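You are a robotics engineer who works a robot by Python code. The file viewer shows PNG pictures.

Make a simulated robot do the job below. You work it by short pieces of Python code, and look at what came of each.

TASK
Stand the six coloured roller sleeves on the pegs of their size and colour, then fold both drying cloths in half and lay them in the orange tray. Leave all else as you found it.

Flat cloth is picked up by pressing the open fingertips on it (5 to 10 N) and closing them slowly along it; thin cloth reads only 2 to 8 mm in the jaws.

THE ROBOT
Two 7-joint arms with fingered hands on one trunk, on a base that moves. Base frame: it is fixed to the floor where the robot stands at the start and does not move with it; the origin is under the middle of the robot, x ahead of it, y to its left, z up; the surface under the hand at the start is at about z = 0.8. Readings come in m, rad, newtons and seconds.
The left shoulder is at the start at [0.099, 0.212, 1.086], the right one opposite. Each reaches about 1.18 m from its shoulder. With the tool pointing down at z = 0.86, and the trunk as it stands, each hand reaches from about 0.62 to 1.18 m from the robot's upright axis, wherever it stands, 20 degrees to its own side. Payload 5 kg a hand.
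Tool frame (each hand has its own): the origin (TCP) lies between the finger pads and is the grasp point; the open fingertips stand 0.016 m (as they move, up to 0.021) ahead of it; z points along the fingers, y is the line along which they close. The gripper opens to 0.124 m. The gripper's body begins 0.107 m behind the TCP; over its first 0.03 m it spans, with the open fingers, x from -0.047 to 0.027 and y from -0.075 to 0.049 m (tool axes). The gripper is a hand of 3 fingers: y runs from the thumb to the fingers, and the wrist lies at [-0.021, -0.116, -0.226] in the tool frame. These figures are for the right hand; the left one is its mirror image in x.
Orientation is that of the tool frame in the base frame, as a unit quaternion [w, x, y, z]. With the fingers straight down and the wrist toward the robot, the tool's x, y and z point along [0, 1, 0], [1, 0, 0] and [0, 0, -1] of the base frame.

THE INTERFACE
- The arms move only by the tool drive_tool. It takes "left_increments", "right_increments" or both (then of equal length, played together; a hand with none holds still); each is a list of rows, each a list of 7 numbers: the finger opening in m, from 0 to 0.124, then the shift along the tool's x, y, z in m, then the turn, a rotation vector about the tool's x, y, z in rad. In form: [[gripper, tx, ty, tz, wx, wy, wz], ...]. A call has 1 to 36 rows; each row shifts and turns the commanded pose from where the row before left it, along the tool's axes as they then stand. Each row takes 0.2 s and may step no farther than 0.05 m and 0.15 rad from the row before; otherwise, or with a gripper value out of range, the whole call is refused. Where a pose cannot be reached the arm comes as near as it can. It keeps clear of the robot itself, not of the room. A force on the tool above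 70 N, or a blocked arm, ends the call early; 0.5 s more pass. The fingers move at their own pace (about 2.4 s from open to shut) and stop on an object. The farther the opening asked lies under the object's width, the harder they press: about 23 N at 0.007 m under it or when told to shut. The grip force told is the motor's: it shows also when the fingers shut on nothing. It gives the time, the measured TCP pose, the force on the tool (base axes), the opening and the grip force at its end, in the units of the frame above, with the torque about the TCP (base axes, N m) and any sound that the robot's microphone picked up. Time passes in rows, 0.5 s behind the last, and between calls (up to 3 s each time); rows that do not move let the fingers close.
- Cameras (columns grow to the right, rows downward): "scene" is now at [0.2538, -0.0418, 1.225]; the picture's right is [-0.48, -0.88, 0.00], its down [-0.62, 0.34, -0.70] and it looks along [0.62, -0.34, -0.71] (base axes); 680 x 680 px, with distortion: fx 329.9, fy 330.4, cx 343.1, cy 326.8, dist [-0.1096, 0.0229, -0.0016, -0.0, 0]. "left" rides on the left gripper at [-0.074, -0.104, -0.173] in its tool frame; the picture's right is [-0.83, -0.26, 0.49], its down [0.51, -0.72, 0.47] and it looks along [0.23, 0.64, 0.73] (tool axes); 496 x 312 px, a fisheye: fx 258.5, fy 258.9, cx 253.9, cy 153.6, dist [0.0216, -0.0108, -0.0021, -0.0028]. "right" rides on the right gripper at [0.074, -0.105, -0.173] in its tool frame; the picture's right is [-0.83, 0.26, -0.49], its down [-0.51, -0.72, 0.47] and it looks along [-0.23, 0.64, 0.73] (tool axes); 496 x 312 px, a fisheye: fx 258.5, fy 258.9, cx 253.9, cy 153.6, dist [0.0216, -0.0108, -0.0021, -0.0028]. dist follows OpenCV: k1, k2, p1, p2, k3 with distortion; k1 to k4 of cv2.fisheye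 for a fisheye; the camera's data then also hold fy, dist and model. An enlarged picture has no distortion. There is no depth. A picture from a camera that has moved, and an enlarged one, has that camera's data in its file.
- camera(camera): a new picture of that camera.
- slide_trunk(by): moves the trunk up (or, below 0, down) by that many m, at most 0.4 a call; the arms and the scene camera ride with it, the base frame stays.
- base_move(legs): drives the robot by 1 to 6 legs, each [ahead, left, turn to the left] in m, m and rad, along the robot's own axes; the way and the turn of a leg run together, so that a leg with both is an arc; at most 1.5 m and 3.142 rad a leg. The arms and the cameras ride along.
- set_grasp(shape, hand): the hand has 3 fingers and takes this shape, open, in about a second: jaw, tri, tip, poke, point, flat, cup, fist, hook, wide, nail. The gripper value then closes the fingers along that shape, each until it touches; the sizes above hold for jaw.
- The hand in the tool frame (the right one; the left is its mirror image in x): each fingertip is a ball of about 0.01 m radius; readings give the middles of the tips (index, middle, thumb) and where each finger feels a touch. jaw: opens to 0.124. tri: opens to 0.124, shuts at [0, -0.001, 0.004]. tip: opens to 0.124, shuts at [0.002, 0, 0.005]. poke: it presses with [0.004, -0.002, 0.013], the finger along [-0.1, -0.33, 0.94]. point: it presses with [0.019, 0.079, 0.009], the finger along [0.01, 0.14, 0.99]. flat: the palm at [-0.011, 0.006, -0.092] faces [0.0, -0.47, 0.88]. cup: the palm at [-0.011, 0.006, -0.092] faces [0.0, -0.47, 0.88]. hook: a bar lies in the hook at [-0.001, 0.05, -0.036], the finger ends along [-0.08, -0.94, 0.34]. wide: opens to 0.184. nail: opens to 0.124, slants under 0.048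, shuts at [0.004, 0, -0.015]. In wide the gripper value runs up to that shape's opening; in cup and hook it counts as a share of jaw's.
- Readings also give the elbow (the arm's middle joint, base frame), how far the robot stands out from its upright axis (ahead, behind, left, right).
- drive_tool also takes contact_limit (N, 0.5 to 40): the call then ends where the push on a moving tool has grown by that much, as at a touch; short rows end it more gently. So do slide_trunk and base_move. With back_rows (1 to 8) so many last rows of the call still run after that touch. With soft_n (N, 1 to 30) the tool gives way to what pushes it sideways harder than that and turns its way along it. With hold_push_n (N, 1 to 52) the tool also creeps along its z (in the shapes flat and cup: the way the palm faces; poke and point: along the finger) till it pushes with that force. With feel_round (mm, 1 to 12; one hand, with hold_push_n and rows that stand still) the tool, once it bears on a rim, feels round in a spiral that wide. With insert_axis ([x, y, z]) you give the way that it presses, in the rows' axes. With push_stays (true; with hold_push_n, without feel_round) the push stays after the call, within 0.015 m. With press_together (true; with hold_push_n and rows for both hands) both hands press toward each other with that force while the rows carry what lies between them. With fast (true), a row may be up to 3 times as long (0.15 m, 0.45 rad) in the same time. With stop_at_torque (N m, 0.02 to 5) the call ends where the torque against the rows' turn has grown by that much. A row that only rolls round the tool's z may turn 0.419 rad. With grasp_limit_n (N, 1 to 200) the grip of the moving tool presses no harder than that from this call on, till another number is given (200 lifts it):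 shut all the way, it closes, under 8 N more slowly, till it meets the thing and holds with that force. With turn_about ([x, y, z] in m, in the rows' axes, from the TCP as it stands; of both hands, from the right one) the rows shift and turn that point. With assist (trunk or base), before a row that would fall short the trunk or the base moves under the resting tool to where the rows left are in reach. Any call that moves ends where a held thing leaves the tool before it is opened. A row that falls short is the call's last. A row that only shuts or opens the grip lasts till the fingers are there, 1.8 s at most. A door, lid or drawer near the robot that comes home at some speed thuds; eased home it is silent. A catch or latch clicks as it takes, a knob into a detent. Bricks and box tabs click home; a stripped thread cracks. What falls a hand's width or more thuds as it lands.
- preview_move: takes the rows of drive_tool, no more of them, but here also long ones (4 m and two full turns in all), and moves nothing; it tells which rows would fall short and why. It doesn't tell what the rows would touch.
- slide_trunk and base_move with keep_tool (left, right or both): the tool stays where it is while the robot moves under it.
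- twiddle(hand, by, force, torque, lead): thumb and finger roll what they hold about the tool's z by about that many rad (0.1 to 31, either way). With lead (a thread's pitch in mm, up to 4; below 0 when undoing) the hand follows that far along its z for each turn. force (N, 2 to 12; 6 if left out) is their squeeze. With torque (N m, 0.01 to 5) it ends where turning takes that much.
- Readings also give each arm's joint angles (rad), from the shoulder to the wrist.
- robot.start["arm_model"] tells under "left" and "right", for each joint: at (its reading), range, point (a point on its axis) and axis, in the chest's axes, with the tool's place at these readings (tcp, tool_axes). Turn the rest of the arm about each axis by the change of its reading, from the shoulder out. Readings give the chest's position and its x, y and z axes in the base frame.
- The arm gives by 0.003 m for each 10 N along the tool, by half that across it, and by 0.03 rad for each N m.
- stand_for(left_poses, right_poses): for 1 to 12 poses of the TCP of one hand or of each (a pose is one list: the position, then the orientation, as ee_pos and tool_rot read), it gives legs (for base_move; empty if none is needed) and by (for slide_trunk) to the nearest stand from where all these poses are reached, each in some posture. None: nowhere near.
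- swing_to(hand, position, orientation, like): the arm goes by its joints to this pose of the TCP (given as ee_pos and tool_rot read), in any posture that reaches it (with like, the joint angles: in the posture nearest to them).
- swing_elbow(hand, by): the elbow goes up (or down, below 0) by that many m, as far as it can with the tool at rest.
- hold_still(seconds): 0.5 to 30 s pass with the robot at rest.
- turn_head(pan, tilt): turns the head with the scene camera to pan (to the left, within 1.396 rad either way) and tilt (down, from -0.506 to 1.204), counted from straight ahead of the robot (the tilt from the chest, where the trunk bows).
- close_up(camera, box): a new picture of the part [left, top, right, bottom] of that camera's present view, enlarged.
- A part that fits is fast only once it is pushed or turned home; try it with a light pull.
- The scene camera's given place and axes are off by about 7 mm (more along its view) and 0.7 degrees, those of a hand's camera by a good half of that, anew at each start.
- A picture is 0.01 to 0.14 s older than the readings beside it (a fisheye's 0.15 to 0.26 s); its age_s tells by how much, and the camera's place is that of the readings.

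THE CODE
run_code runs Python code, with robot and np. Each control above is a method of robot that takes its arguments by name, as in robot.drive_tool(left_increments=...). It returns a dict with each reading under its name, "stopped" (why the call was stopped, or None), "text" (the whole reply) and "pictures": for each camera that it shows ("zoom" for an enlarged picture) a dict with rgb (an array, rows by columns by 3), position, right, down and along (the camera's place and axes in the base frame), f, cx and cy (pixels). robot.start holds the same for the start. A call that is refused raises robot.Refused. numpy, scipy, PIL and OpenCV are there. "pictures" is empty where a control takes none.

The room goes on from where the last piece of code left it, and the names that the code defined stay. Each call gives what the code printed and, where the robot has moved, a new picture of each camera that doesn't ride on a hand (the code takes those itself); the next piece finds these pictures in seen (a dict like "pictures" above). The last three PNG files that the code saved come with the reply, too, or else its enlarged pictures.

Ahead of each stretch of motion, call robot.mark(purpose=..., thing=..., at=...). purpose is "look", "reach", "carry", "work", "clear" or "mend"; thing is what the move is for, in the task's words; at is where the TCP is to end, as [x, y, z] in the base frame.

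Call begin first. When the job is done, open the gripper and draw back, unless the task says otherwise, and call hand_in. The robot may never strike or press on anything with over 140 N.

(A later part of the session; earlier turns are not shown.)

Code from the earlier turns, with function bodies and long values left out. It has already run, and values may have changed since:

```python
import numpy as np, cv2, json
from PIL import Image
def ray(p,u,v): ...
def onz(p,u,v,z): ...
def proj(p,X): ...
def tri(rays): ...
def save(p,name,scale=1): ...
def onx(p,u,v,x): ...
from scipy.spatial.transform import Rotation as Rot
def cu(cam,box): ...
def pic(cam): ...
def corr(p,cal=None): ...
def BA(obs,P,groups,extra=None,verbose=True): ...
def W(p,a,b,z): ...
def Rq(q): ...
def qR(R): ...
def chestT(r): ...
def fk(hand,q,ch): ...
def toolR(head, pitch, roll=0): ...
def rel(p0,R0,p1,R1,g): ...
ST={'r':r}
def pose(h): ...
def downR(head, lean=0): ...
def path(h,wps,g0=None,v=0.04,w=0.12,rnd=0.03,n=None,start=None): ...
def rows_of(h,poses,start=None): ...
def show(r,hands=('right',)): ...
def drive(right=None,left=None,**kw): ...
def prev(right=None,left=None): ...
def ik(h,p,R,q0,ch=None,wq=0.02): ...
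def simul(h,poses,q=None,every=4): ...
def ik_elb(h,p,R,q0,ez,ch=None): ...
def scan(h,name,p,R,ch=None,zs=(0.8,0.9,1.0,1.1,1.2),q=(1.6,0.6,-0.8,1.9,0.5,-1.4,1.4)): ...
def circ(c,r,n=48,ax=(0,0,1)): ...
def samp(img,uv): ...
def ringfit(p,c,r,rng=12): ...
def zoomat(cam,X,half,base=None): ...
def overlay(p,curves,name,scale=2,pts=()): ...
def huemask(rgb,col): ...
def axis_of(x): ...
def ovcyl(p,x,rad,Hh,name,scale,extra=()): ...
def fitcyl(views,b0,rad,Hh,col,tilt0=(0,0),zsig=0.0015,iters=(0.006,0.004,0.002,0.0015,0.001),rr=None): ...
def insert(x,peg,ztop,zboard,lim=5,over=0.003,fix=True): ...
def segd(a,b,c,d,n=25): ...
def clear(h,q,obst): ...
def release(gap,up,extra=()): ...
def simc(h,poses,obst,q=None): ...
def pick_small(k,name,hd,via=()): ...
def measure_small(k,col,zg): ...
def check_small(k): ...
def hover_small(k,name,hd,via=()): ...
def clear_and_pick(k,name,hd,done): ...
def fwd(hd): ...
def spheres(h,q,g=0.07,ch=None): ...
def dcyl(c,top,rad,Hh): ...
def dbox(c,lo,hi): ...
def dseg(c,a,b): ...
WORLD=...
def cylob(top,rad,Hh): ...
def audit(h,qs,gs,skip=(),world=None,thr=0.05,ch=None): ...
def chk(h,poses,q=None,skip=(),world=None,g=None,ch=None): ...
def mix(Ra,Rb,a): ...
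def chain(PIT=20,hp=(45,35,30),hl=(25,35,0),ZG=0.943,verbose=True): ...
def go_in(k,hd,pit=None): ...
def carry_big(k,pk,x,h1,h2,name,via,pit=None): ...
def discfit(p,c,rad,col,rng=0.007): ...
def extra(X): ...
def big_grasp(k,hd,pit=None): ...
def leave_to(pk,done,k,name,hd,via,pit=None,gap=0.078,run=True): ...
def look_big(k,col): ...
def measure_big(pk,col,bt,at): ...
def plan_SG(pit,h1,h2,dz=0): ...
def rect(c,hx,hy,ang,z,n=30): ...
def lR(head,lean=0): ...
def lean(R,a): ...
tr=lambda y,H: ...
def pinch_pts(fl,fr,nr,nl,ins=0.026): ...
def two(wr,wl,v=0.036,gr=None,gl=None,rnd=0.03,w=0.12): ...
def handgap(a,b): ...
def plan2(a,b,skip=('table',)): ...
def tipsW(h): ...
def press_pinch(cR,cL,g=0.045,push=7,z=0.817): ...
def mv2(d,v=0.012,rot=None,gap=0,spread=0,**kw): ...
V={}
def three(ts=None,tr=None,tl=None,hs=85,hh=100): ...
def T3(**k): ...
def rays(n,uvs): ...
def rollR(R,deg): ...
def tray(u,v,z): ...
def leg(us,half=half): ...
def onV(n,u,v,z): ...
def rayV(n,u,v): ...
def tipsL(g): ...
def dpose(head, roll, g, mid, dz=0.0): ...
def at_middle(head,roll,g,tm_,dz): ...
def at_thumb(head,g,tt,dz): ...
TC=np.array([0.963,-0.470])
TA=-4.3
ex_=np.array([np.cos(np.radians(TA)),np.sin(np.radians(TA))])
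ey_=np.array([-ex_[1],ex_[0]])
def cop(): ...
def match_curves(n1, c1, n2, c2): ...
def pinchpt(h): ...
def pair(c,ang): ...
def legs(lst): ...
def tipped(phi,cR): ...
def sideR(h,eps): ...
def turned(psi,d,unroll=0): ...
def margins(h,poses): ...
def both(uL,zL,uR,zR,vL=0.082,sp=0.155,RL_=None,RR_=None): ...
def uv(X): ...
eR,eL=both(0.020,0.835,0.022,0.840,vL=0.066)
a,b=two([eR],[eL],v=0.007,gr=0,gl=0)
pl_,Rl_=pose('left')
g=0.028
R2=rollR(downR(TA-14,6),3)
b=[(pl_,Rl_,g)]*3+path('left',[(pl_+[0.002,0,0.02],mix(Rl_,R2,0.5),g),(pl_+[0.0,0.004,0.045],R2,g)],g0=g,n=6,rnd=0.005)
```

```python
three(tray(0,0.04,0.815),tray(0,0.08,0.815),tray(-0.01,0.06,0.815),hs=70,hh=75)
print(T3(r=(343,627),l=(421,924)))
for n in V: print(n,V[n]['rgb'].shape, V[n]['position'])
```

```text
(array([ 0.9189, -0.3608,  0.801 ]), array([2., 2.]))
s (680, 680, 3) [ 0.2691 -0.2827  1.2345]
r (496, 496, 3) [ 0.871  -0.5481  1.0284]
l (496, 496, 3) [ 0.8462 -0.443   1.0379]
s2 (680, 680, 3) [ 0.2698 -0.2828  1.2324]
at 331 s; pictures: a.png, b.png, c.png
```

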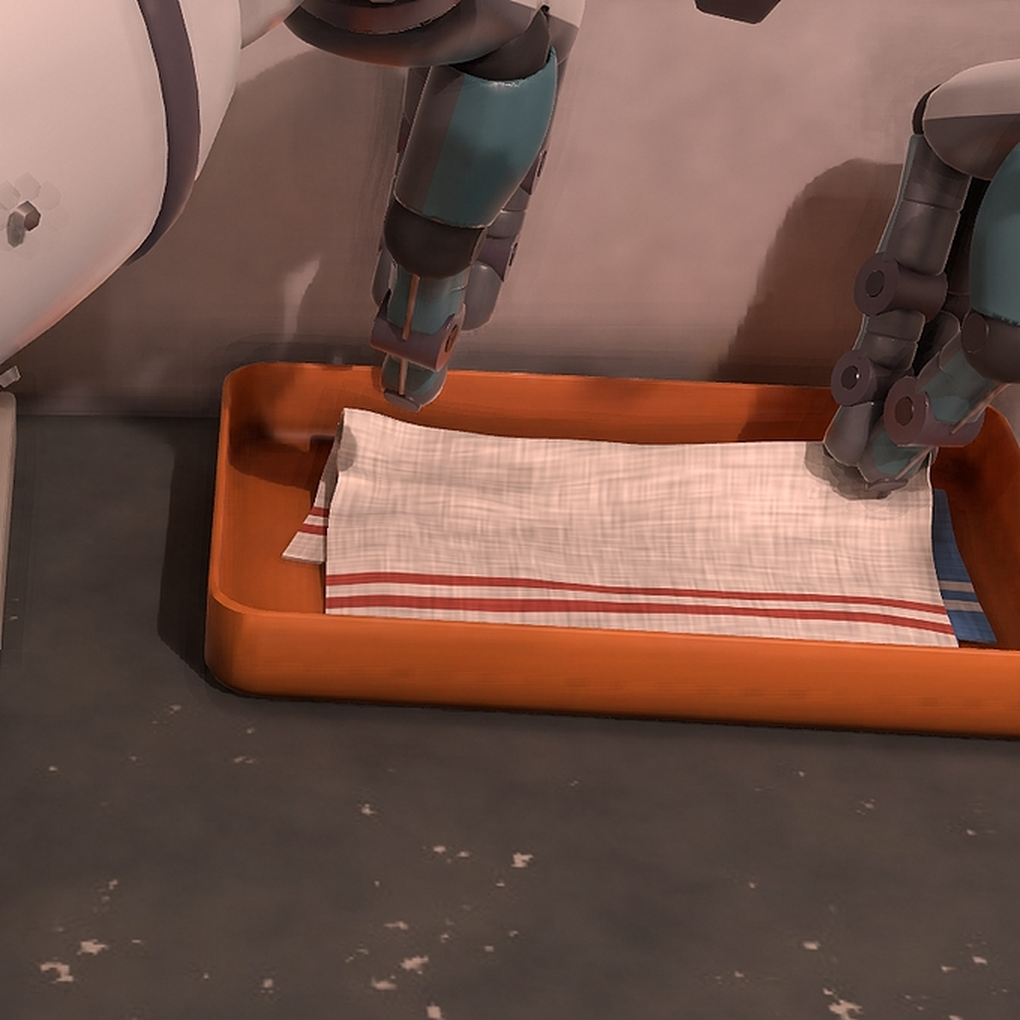

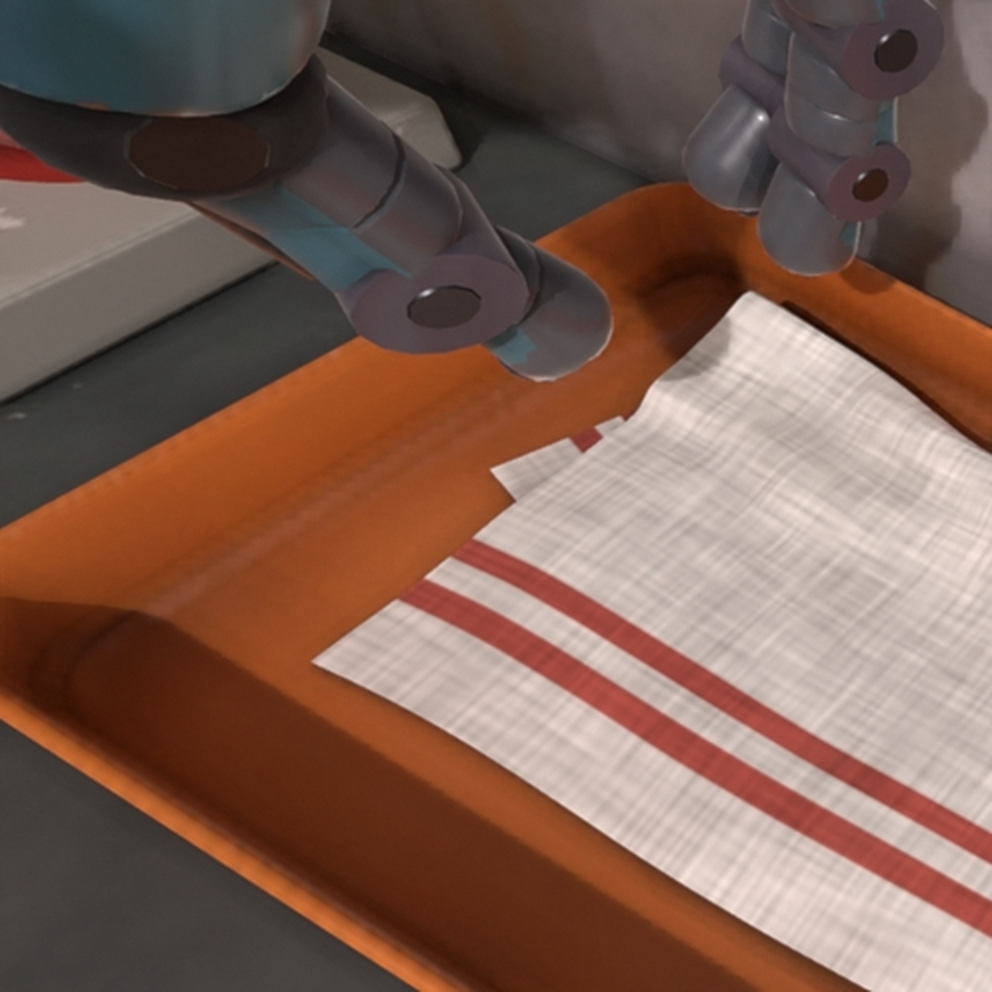

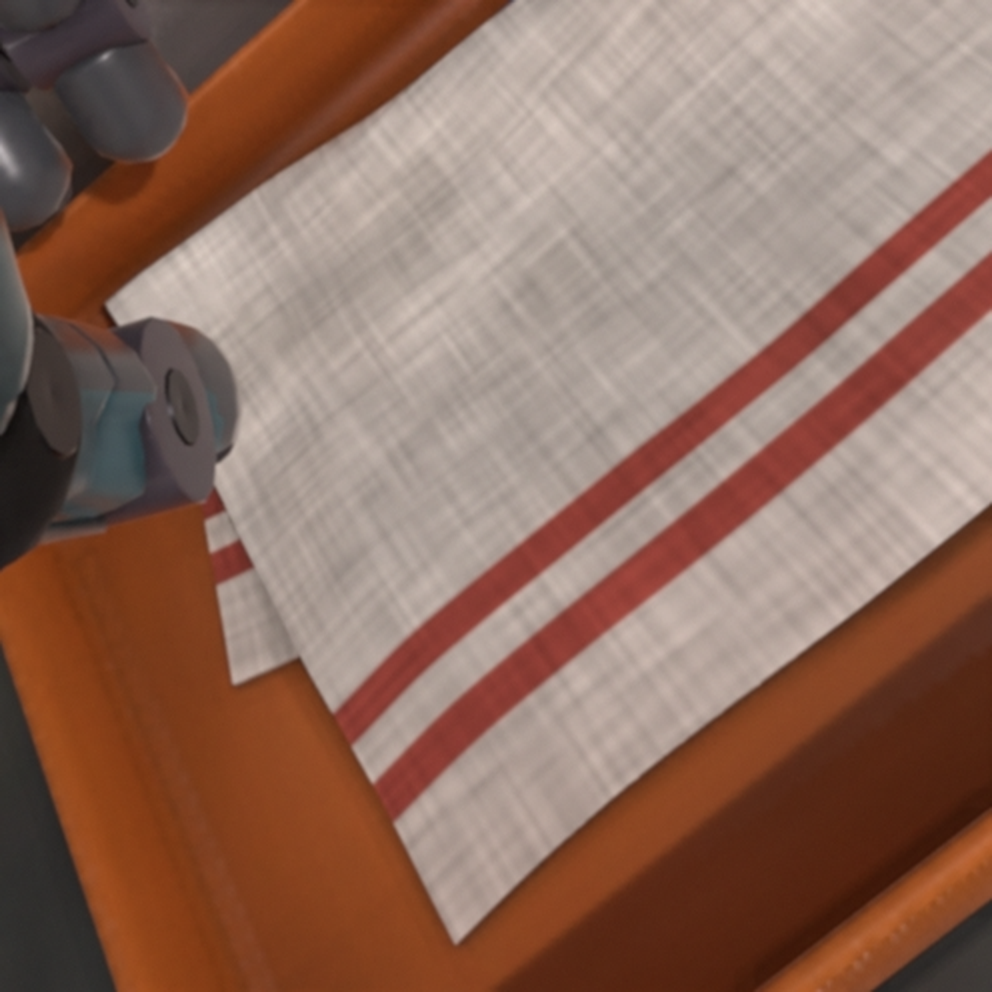

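```python
P={}
P['TL']=T3(r=(313,662),l=(457,944))
P['BL']=T3(s=(282,557),r=(491,469),l=(235,685))
P['BL2']=T3(r=(491,469),l=(235,685))
P['FL']=T3(s=(345,409),r=(748,292),l=(105,307))
P['FL2']=T3(r=(748,292),l=(105,307))
P['st_far']=T3(s=(327,576),r=(472,539),l=(335,715))
P['st_far2']=T3(r=(472,539),l=(335,715))
P['st_near']=T3(r=(399,598),l=(394,821))
P['Bst_near']=T3(r=(569,436),l=(217,586))
for k,(X,e) in P.items(): print(k,np.round(X,4),uv(X),e)
for z in (0.805,0.81,0.815,0.82):
    print(z,'top edge l',uv(onV('l',300,657,z)),uv(onV('l',216,485,z)),'r',uv(onV('r',516,501,z)),uv(onV('r',640,412,z)),uv(onV('r',652,383,z)))
print(np.round(tipsW('left'),4),[uv(t) for t in tipsW('left')])
print([uv(t) for t in tipsW('right')])
print(TC,ex_,ey_)
```

```text
TL [ 0.9111 -0.3659  0.8055] [-0.0596  0.0999  0.8055] [0.8 0.8]
BL [ 0.9642 -0.3539  0.8025] [-0.0075  0.1158  0.8025] [0.4 1.  1.2]
BL2 [ 0.9628 -0.3559  0.8055] [-0.0087  0.1138  0.8055] [0.9 0.9]
FL [ 1.0264 -0.3795  0.8267] [0.0564 0.095  0.8267] [0.2 0.6 0.6]
FL2 [ 1.0254 -0.3803  0.8279] [0.0555 0.0941 0.8279] [0.5 0.5]
st_far [ 0.9465 -0.3679  0.8059] [-0.0241  0.1005  0.8059] [0.5 0.7 1.1]
st_far2 [ 0.9455 -0.3695  0.8083] [-0.025   0.0989  0.8083] [0.7 0.7]
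st_near [ 0.9285 -0.368   0.8066] [-0.042   0.0992  0.8066] [0.7 0.7]
Bst_near [ 0.9785 -0.3625  0.8057] [0.0074 0.1084 0.8057] [0.9 0.9]
0.805 top edge l [-0.0132  0.1005  0.805 ] [0.0225 0.0991 0.805 ] r [-0.0113  0.1033  0.805 ] [0.0232 0.1029 0.805 ] [0.032  0.1081 0.805 ]
0.81 top edge l [-0.0154  0.0986  0.81  ] [0.0195 0.0974 0.81  ] r [-0.013   0.0992  0.81  ] [0.0208 0.0988 0.81  ] [0.0294 0.1039 0.81  ]
0.815 top edge l [-0.0176  0.0968  0.815 ] [0.0165 0.0956 0.815 ] r [-0.0146  0.0951  0.815 ] [0.0184 0.0948 0.815 ] [0.0268 0.0997 0.815 ]
0.82 top edge l [-0.0199  0.095   0.82  ] [0.0135 0.0938 0.82  ] r [-0.0162  0.091   0.82  ] [0.016  0.0907 0.82  ] [0.0243 0.0955 0.82  ]
[[ 1.0074 -0.4176  0.8778]
 [ 1.0158 -0.3937  0.88  ]
 [ 0.9635 -0.3947  0.8755]] [array([0.0403, 0.0556, 0.8778]), array([0.0469, 0.0801, 0.88  ]), array([-0.0052,  0.0751,  0.8755])]
[array([ 0.021 , -0.0799,  0.8436]), array([ 0.0292, -0.1011,  0.8354]), array([ 0.0162, -0.0904,  0.842 ])]
[ 0.963 -0.47 ] [ 0.9972 -0.075 ] [0.075  0.9972]
at 331 s; pictures: none, as the robot has not moved
```

```python
pH,RH=at_thumb(-21,0.005,tray(-0.003,0.1105,0.828),0.003)
print(pH,np.degrees(np.arcsin(RH[2,1])),[uv(pH+RH@t) for t in tipsL(0.005)])
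pl=path('left',[(pH+[0,-0.004,0.022],RH,0.005),(pH,RH,0.005)],v=0.02,rnd=0.015)
pl+= [pl[-1]]
chk('left',pl)
pE,RE=at_thumb(-3,0.062,tray(-0.032,0.106,0.819),0.003)
print(pE,[uv(pE+RE@t) for t in tipsL(0.051)])
chk('left',path('left',[(pH,RH,0.005),(pE,RE,0.062)],v=0.02))
prev(left=rows_of('left',pl));print(len(pl))
```

```text
[ 0.9796 -0.3643  0.8338] 9.47991104680384 [array([0.0191, 0.0943, 0.831 ]), array([0.026 , 0.1182, 0.8305]), array([-0.003 ,  0.1105,  0.828 ])]
  near: {'wall': (0.027, 'mcp', 0), 'table': (0.018, 'tip', 6)} | joint margin 0.55 j2 | max step 0.05 | q [ 1.86  0.27 -1.11  1.28  0.72 -1.11  0.57] elb [0.55 0.02 0.95]
[ 0.9802 -0.3645  0.8248] [array([0.0457, 0.0986, 0.8217]), array([0.0447, 0.1234, 0.8213]), array([-0.0265,  0.1061,  0.8193])]
  near: {'wall': (0.024, 'pip', 9), 'table': (0.009, 'tip', 9)} | joint margin 0.55 j2 | max step 0.08 | q [ 1.89  0.18 -1.12  1.19  0.62 -1.33  0.85] elb [ 0.56 -0.02  0.96]
every row is in reach
left fingertips at the last pose, as now bent (base frame): [[1.0, -0.382, 0.833], [1.009, -0.359, 0.833], [0.958, -0.356, 0.827]]
6
at 331 s; pictures: scene
```

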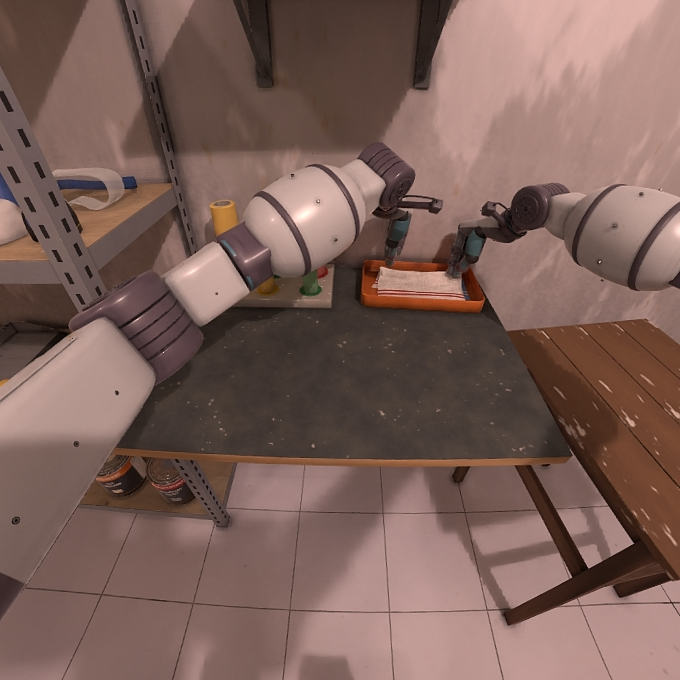

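```python
print(list(WORLD))
def cyl(cx,cy,r,zt):
    def f(c):
        dr=np.hypot(c[0]-cx,c[1]-cy)-r;dz=c[2]-zt
        return np.hypot(max(dr,0),max(dz,0)) if (dr>0 or dz>0) else max(dr,dz)
    return f
def slab(c):
    lo=np.array([0.89,-0.26,0.8]);hi=np.array([1.04,0.04,0.998]);d=np.maximum(np.maximum(lo-c,c-hi),0);return np.linalg.norm(d)
q=np.array(ST['r']['left_joint angles'])
for p,R,g in pl+path('left',[(pE,RE,0.062)],v=0.02,start=(pH,RH),g0=0.005):
    q,e=ik('left',p,R,q,None)
    ds=[(round(min(f(c)-rad for nm,c,rad in spheres('left',q,g,None)),3),k) for k,f in WORLD.items()]
    print(sorted(ds)[:6])
```

```text
['table', 'rack', 'wshelf', 'strut1', 'strut2', 'wall', 'table2', 'on_pr', 'on_py', 'on_pg', 'on_PR', 'on_PY', 'on_PG']
[(np.float64(0.029), 'wall'), (np.float64(0.061), 'table'), (np.float64(0.11), 'on_PR'), (np.float64(0.11), 'rack'), (np.float64(0.119), 'on_pg'), (np.float64(0.155), 'on_py')]
[(np.float64(0.034), 'wall'), (np.float64(0.051), 'table'), (np.float64(0.093), 'on_PR'), (np.float64(0.096), 'rack'), (np.float64(0.111), 'on_pg'), (np.float64(0.14), 'on_py')]
[(np.float64(0.039), 'table'), (np.float64(0.039), 'wall'), (np.float64(0.079), 'on_PR'), (np.float64(0.088), 'rack'), (np.float64(0.09), 'on_pg'), (np.float64(0.126), 'on_py')]
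[(np.float64(0.024), 'table'), (np.float64(0.04), 'wall'), (np.float64(0.074), 'on_PR'), (np.float64(0.075), 'on_pg'), (np.float64(0.086), 'rack'), (np.float64(0.118), 'on_py')]
[(np.float64(0.018), 'table'), (np.float64(0.04), 'wall'), (np.float64(0.071), 'on_pg'), (np.float64(0.073), 'on_PR'), (np.float64(0.086), 'rack'), (np.float64(0.116), 'on_py')]
[(np.float64(0.018), 'table'), (np.float64(0.04), 'wall'), (np.float64(0.071), 'on_pg'), (np.float64(0.073), 'on_PR'), (np.float64(0.086), 'rack'), (np.float64(0.116), 'on_py')]
[(np.float64(0.016), 'table'), (np.float64(0.038), 'wall'), (np.float64(0.074), 'on_pg'), (np.float64(0.076), 'on_PR'), (np.float64(0.089), 'rack'), (np.float64(0.118), 'on_py')]
[(np.float64(0.012), 'table'), (np.float64(0.033), 'wall'), (np.float64(0.081), 'on_PR'), (np.float64(0.081), 'on_pg'), (np.float64(0.096), 'rack'), (np.float64(0.125), 'on_py')]
[(np.float64(0.01), 'table'), (np.float64(0.027), 'wall'), (np.float64(0.084), 'on_PR'), (np.float64(0.087), 'on_pg'), (np.float64(0.106), 'rack'), (np.float64(0.131), 'on_py')]
[(np.float64(0.009), 'table'), (np.float64(0.024), 'wall'), (np.float64(0.085), 'on_PR'), (np.float64(0.09), 'on_pg'), (np.float64(0.11), 'rack'), (np.float64(0.134), 'on_py')]
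at 331 s; pictures: none, as the robot has not moved
```

```python
robot.mark(purpose='reach',thing='white drying cloth',at=[float(x) for x in pH])
r=drive(left=rows_of('left',pl))
print([uv(t) for t in tipsW('left')]);cop()
three(tray(0,0.08,0.815),tray(0,0.10,0.815),tray(-0.01,0.09,0.815),hs=55,hh=70)
```

```text
t 333.0 stopped: None
left pos [0.9789, -0.3641, 0.8334] rot [0.069, 0.82, 0.566, 0.045] F [0.2, 0.7, 0.5] gap 0.0056 grip 0.0 elbow [0.546, 0.0217, 0.9423] q [1.855, 0.267, -1.091, 1.285, 0.719, -1.115, 0.565]
   left joints allow a turn about the tool's z of : [1.396, -1.92]
[array([0.0179, 0.0941, 0.8313]), array([0.026 , 0.1182, 0.8307]), array([-0.0047,  0.1109,  0.8273])]
right [ 0.2 -0.4  0.4] [ 0.   -0.01  0.  ] cop 0.017 0.016 [[0.9781, -0.5509, 0.8434], [0.9846, -0.5726, 0.8352], [0.9725, -0.5609, 0.8418]]
left [0.2 0.7 0.5] [ 0.02 -0.05  0.02] cop 0.094 0.018 [[0.9879, -0.3775, 0.8313], [0.9978, -0.3541, 0.8307], [0.9666, -0.359, 0.8273]]
at 333 s; pictures: scene, a.png, b.png, c.png
```

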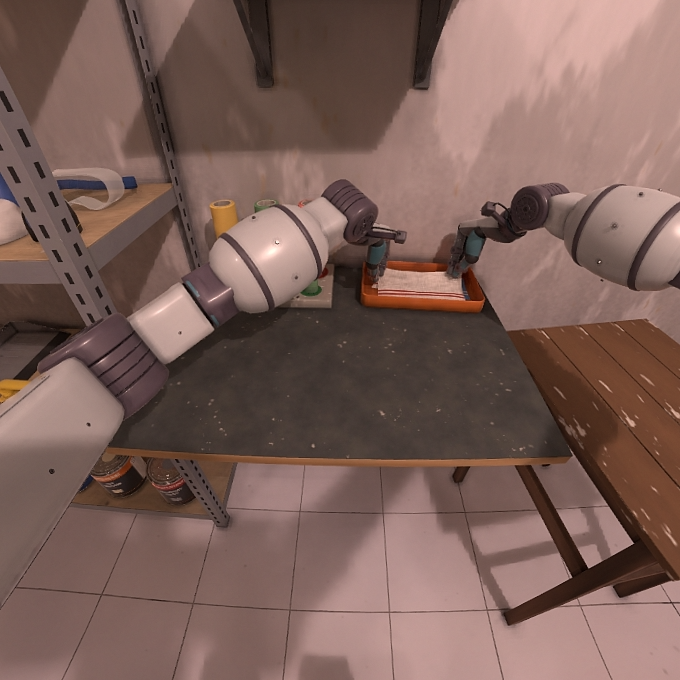

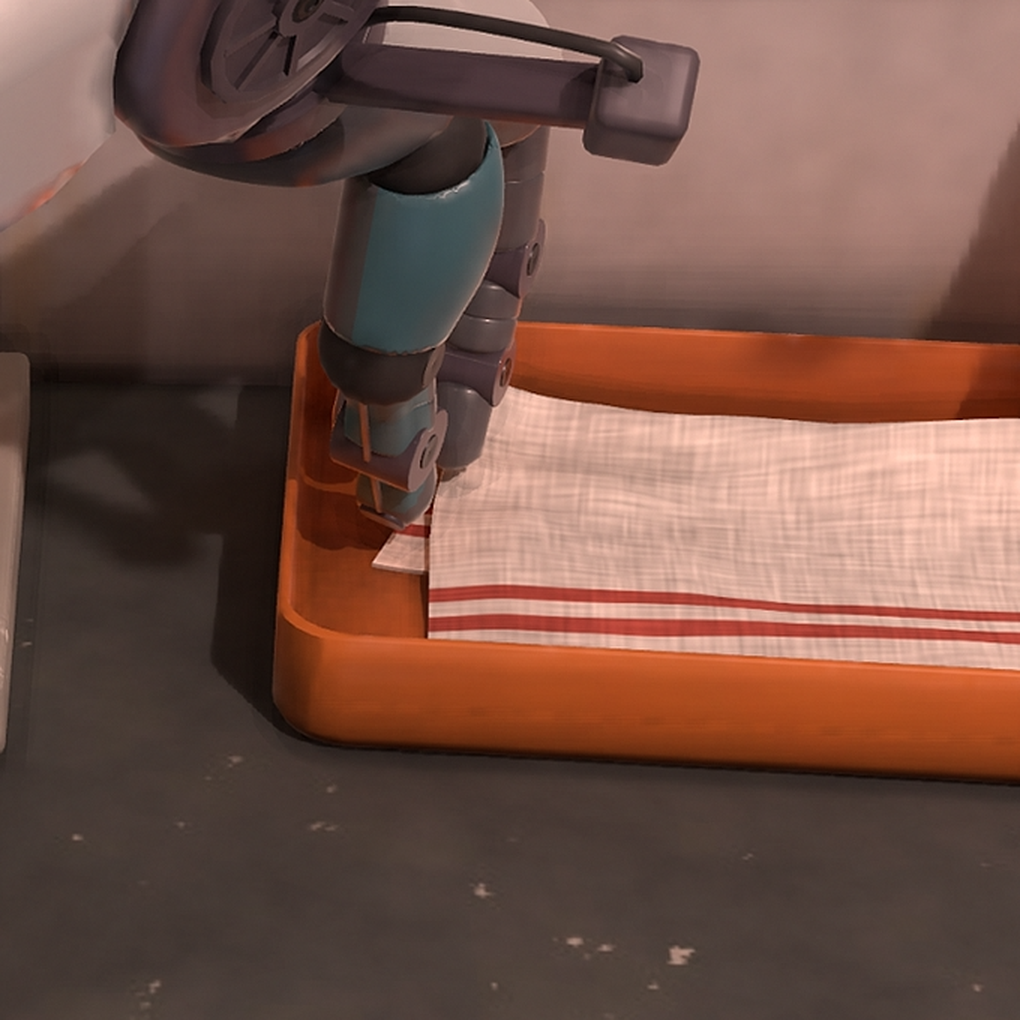

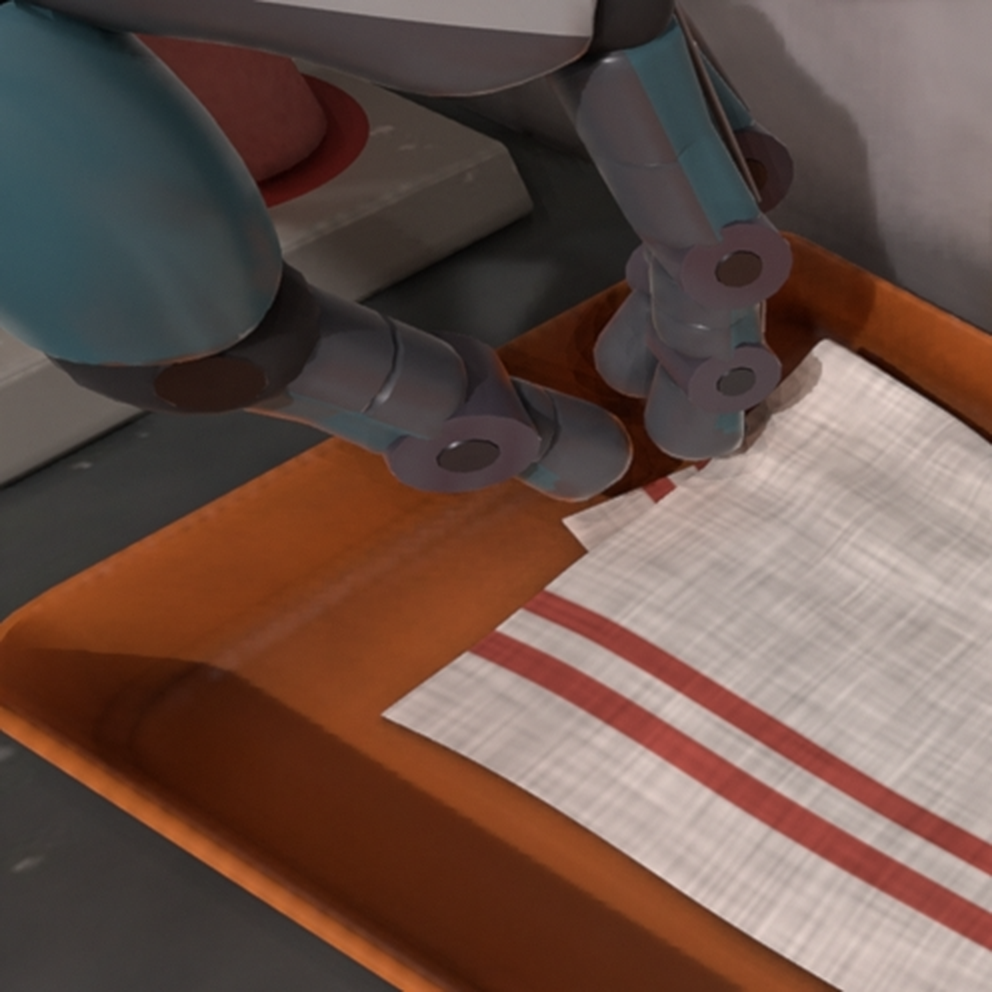

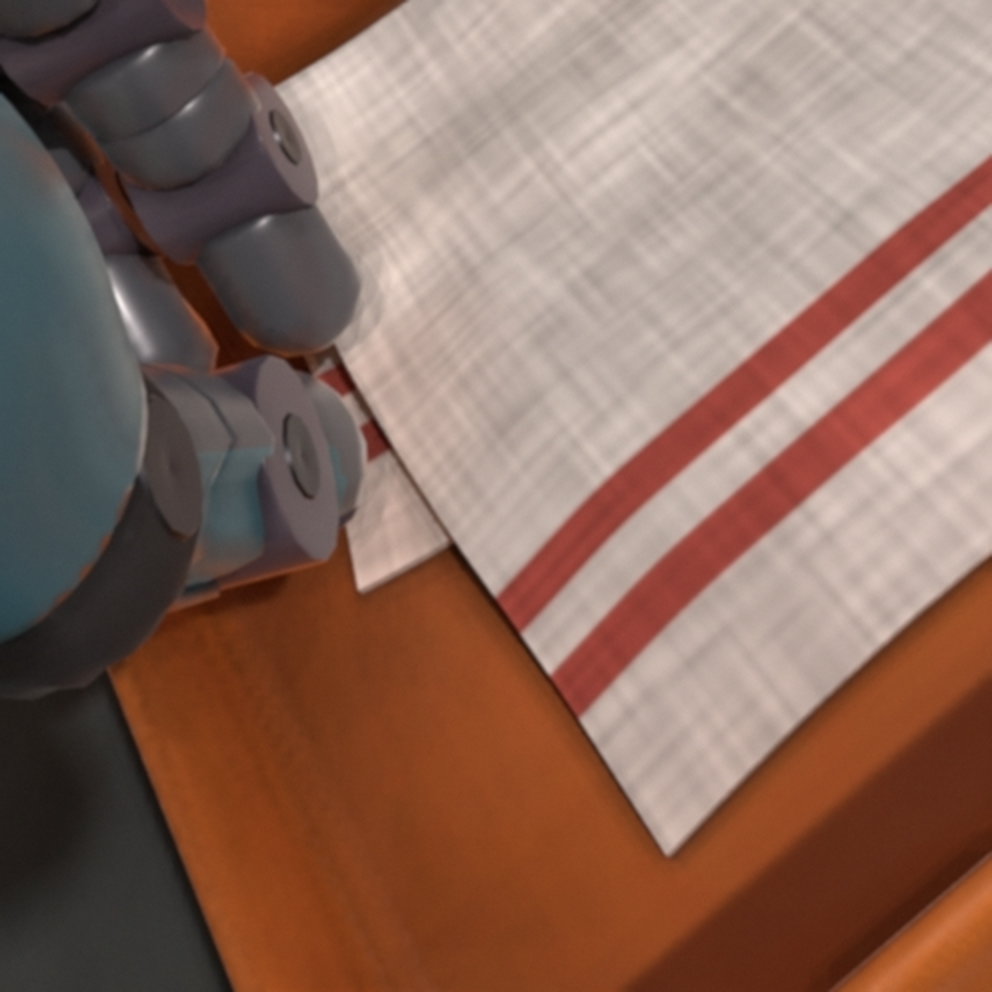

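```python
from PIL import ImageDraw
def mark3(pts,names=('a.png','b.png','c.png')):
    for n,f,sc in zip('srl',names,(1.5,2,2)):
        p=V[n];im=Image.fromarray(p['rgb']);im=im.resize((int(im.width*sc),int(im.height*sc)),Image.LANCZOS);d=ImageDraw.Draw(im)
        for X,col in pts:
            u,v=proj(corr(p),np.array(X))[0];u=(u+.5)*sc-.5;v=(v+.5)*sc-.5
            d.ellipse([u-4,v-4,u+4,v+4],outline=col,width=2)
        im.save(f)
t=tipsW('left')
mark3([(t[0],'lime'),(t[1],'lime'),(t[2],'lime'),([*t[2][:2],0.804],'blue'),([*t[0][:2],0.811],'blue')])
for k,a in dict(TL=dict(r=(382,714),l=(669,856)),BL=dict(s=(373,565),r=(562,519),l=(360,592)),st=dict(s=(429,589),r=(544,589),l=(497,598))).items():
    X,e=T3(**a);print(k,uv(X),e)
```

```text
TL [-0.0587  0.1005  0.8051] [0.2 0.2]
BL [-0.007   0.1156  0.803 ] [0.7 0.7 0.8]
st [-0.0232  0.1005  0.806 ] [0.6 0.5 0.9]
at 333 s; pictures: a.png, b.png, c.png
```

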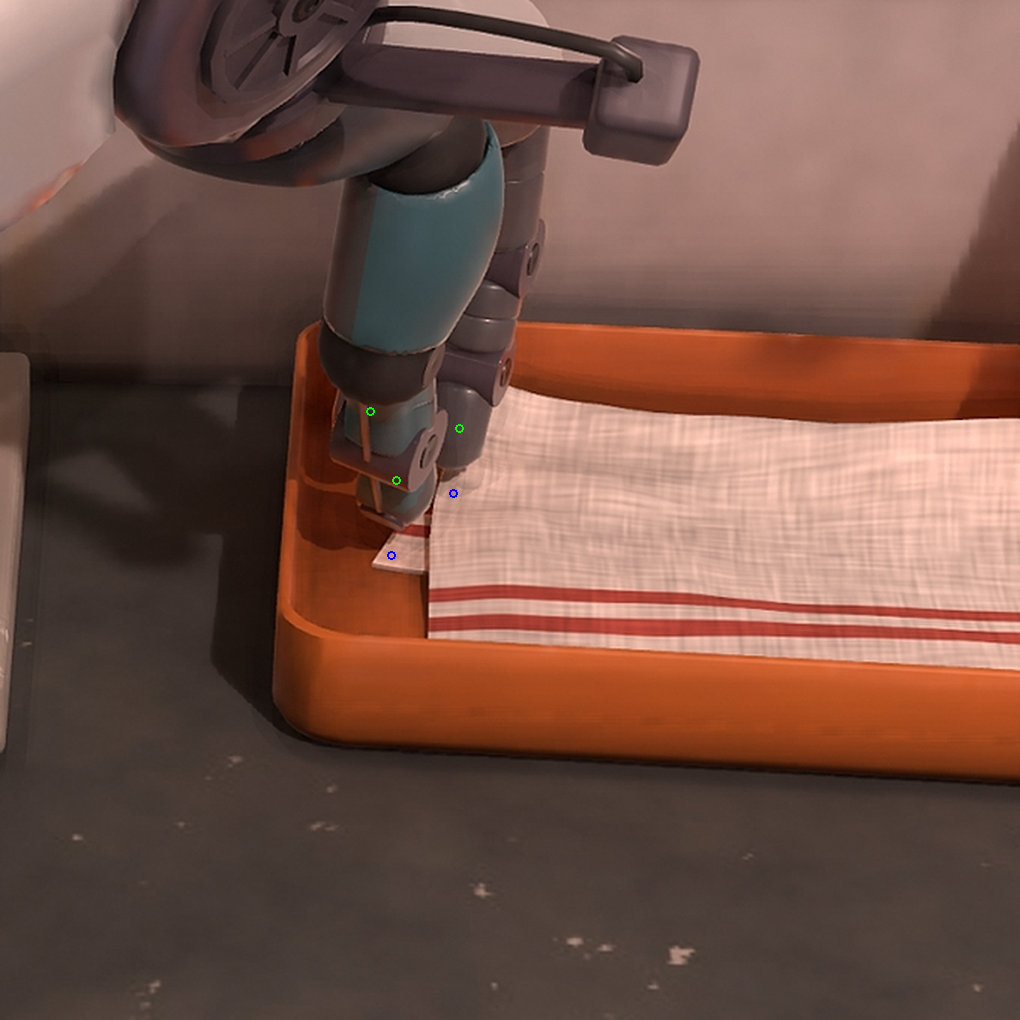

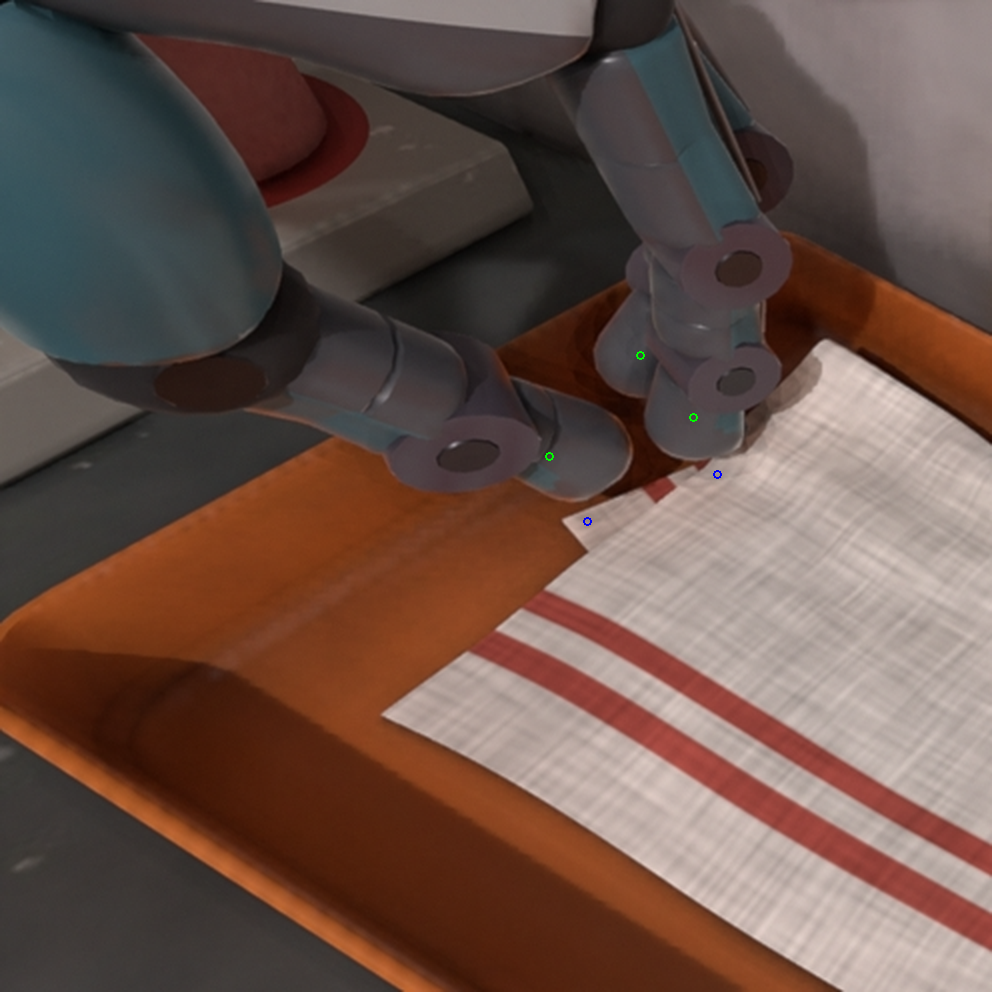

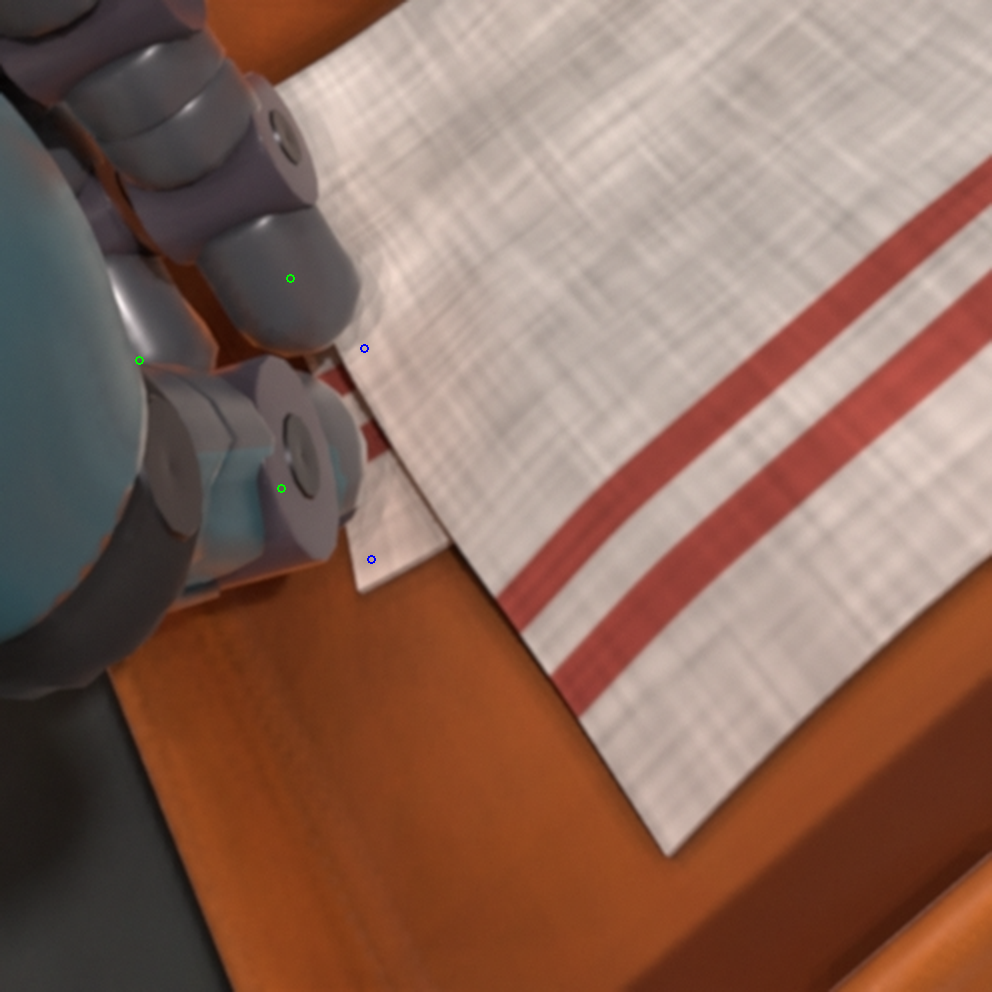

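```python
p1,R1_=at_thumb(-24,0.005,tray(-0.003,0.1098,0.8205),0.003)
pl=path('left',[(p1,R1_,0.005)],g0=0.005,v=0.01,n=2)
robot.mark(purpose='work',thing='white drying cloth',at=[float(x) for x in p1])
r=drive(left=rows_of('left',pl)+[[0.005,0,0,0,0,0,0]]*3,hold_push_n=4)
print([uv(t) for t in tipsW('left')]);cop()
print([l for l in r['text'].split('\n') if 'touch' in l or 'push' in l])
three(tray(0,0.08,0.815),tray(0,0.10,0.815),tray(-0.01,0.09,0.815),hs=55,hh=70)
```

```text
t 334.5 stopped: None
left pos [0.9793, -0.3661, 0.8226] rot [0.068, 0.837, 0.542, 0.042] F [-0.3, 0.0, 2.5] gap 0.0072 grip 3.8 elbow [0.5462, 0.0222, 0.935] q [1.845, 0.269, -1.089, 1.265, 0.759, -1.077, 0.49]
   left_mean force : [-0.17, 0.76, 2.88]
   left_touch : [None, None, [-0.0042, -0.0175, 0.016]]
   right_mean force : [0.05, 0.16, 0.27]
   left joints allow a turn about the tool's z of : [1.396, -1.92]
[array([0.0176, 0.0916, 0.8204]), array([0.0272, 0.1152, 0.8199]), array([-0.0029,  0.1091,  0.8177])]
right [ 0.2  0.  -0.5] [-0.03 -0.02 -0.04] cop -0.034 0.06 [[0.9779, -0.5508, 0.8435], [0.9844, -0.5725, 0.8353], [0.9723, -0.5608, 0.8419]]
left [-0.3  0.   2.5] [-0.04  0.05  0.01] cop -0.018 -0.016 [[0.9875, -0.38, 0.8204], [0.9988, -0.3572, 0.8199], [0.9683, -0.3609, 0.8177]]
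['left_touch: [-, -, [-0.0042, -0.0175, 0.016]]']
at 334 s; pictures: scene, a.png, b.png, c.png
```

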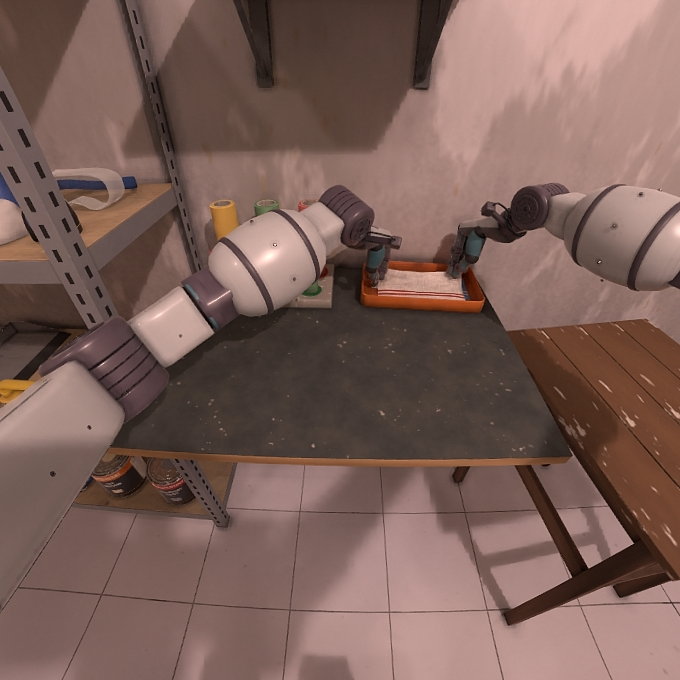

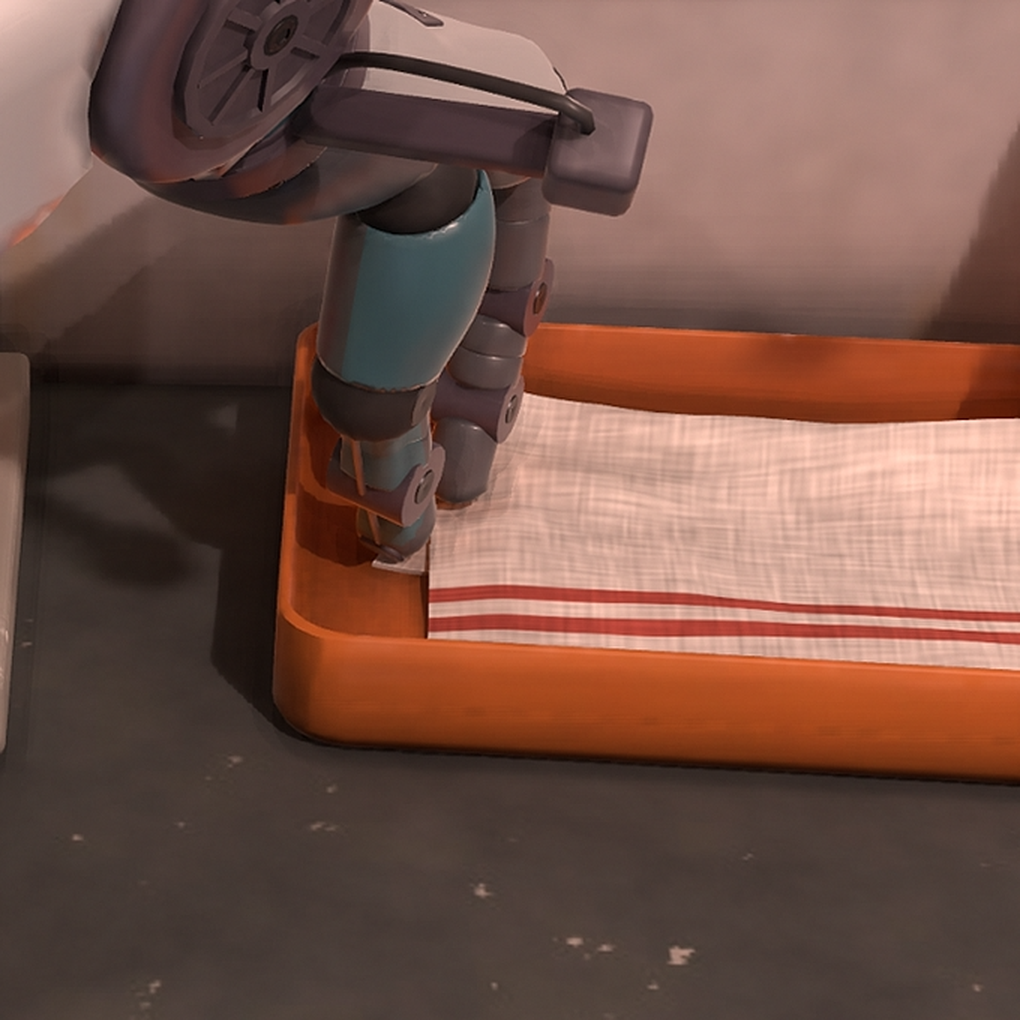

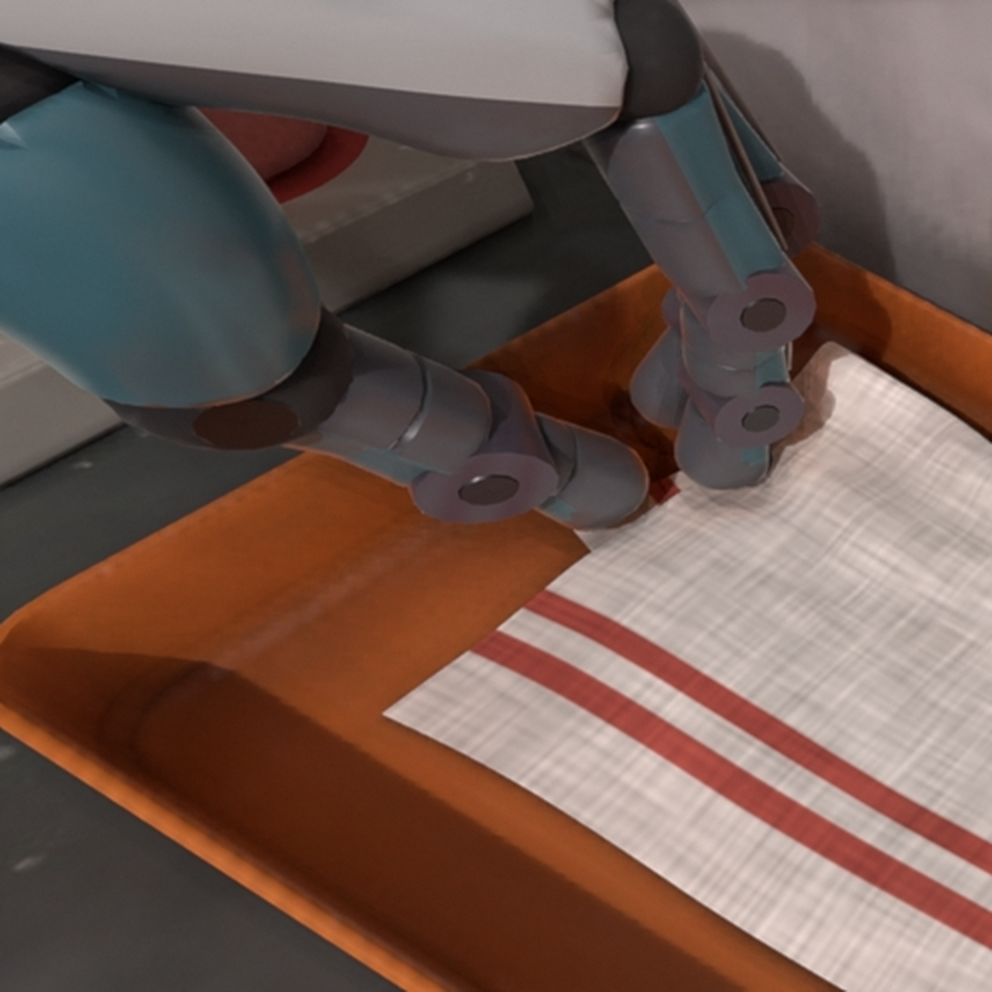

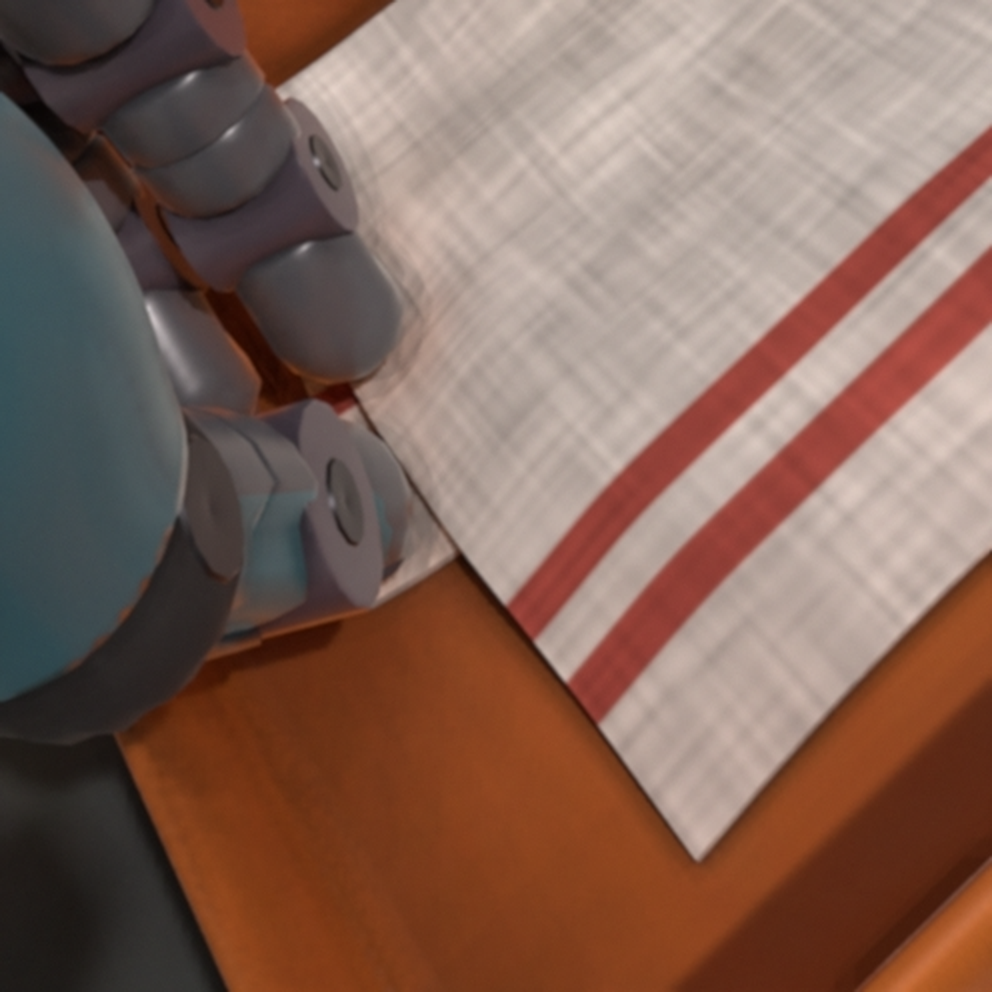

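```python
p,R=pose('left');th=tipsW('left')[2]
Rn=R@Rot.from_rotvec([np.radians(4.0),0,0]).as_matrix()
pn=th-Rn@(R.T@(th-p))+[0,0,-0.0004]
print([uv(pn+Rn@np.array(t)) for t in ST['r']['left_fingertips']])
pl=path('left',[(pn,Rn,0.005)],g0=0.005,n=2)
r=drive(left=rows_of('left',pl)+[[0.005,0,0,0,0,0,0]]*2,hold_push_n=4.5)
print([uv(t) for t in tipsW('left')]);cop()
```

```text
[array([0.0178, 0.0916, 0.8182]), array([0.0273, 0.1151, 0.8176]), array([-0.0029,  0.1091,  0.8173])]
t 335.8 stopped: None
left pos [0.981, -0.3678, 0.8212] rot [0.042, 0.838, 0.543, 0.028] F [1.4, 0.0, 4.8] gap 0.0025 grip 0.9 elbow [0.5507, 0.0095, 0.9459] q [1.868, 0.239, -1.091, 1.208, 0.805, -1.121, 0.454]
   left_mean force : [0.64, -0.2, 3.93]
   left_touch : [None, None, [-0.0048, -0.0147, 0.016]]
   right_mean force : [0.14, 0.02, -0.26]
   left joints allow a turn about the tool's z of : [1.222, -1.745]
[array([0.0166, 0.0914, 0.8169]), array([0.0245, 0.1148, 0.8174]), array([0.0014, 0.1061, 0.8182])]
right [ 1.1 -0.5 -0.3] [-0.01 -0.02 -0.02] cop -0.008 0.007 [[0.9777, -0.5497, 0.8439], [0.9842, -0.5714, 0.8357], [0.9721, -0.5597, 0.8423]]
left [1.4 0.  4.8] [-0.01  0.02  0.02] cop -0.009 -0.002 [[0.9864, -0.3801, 0.8169], [0.996, -0.3573, 0.8174], [0.9723, -0.3643, 0.8182]]
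at 336 s; pictures: scene
```

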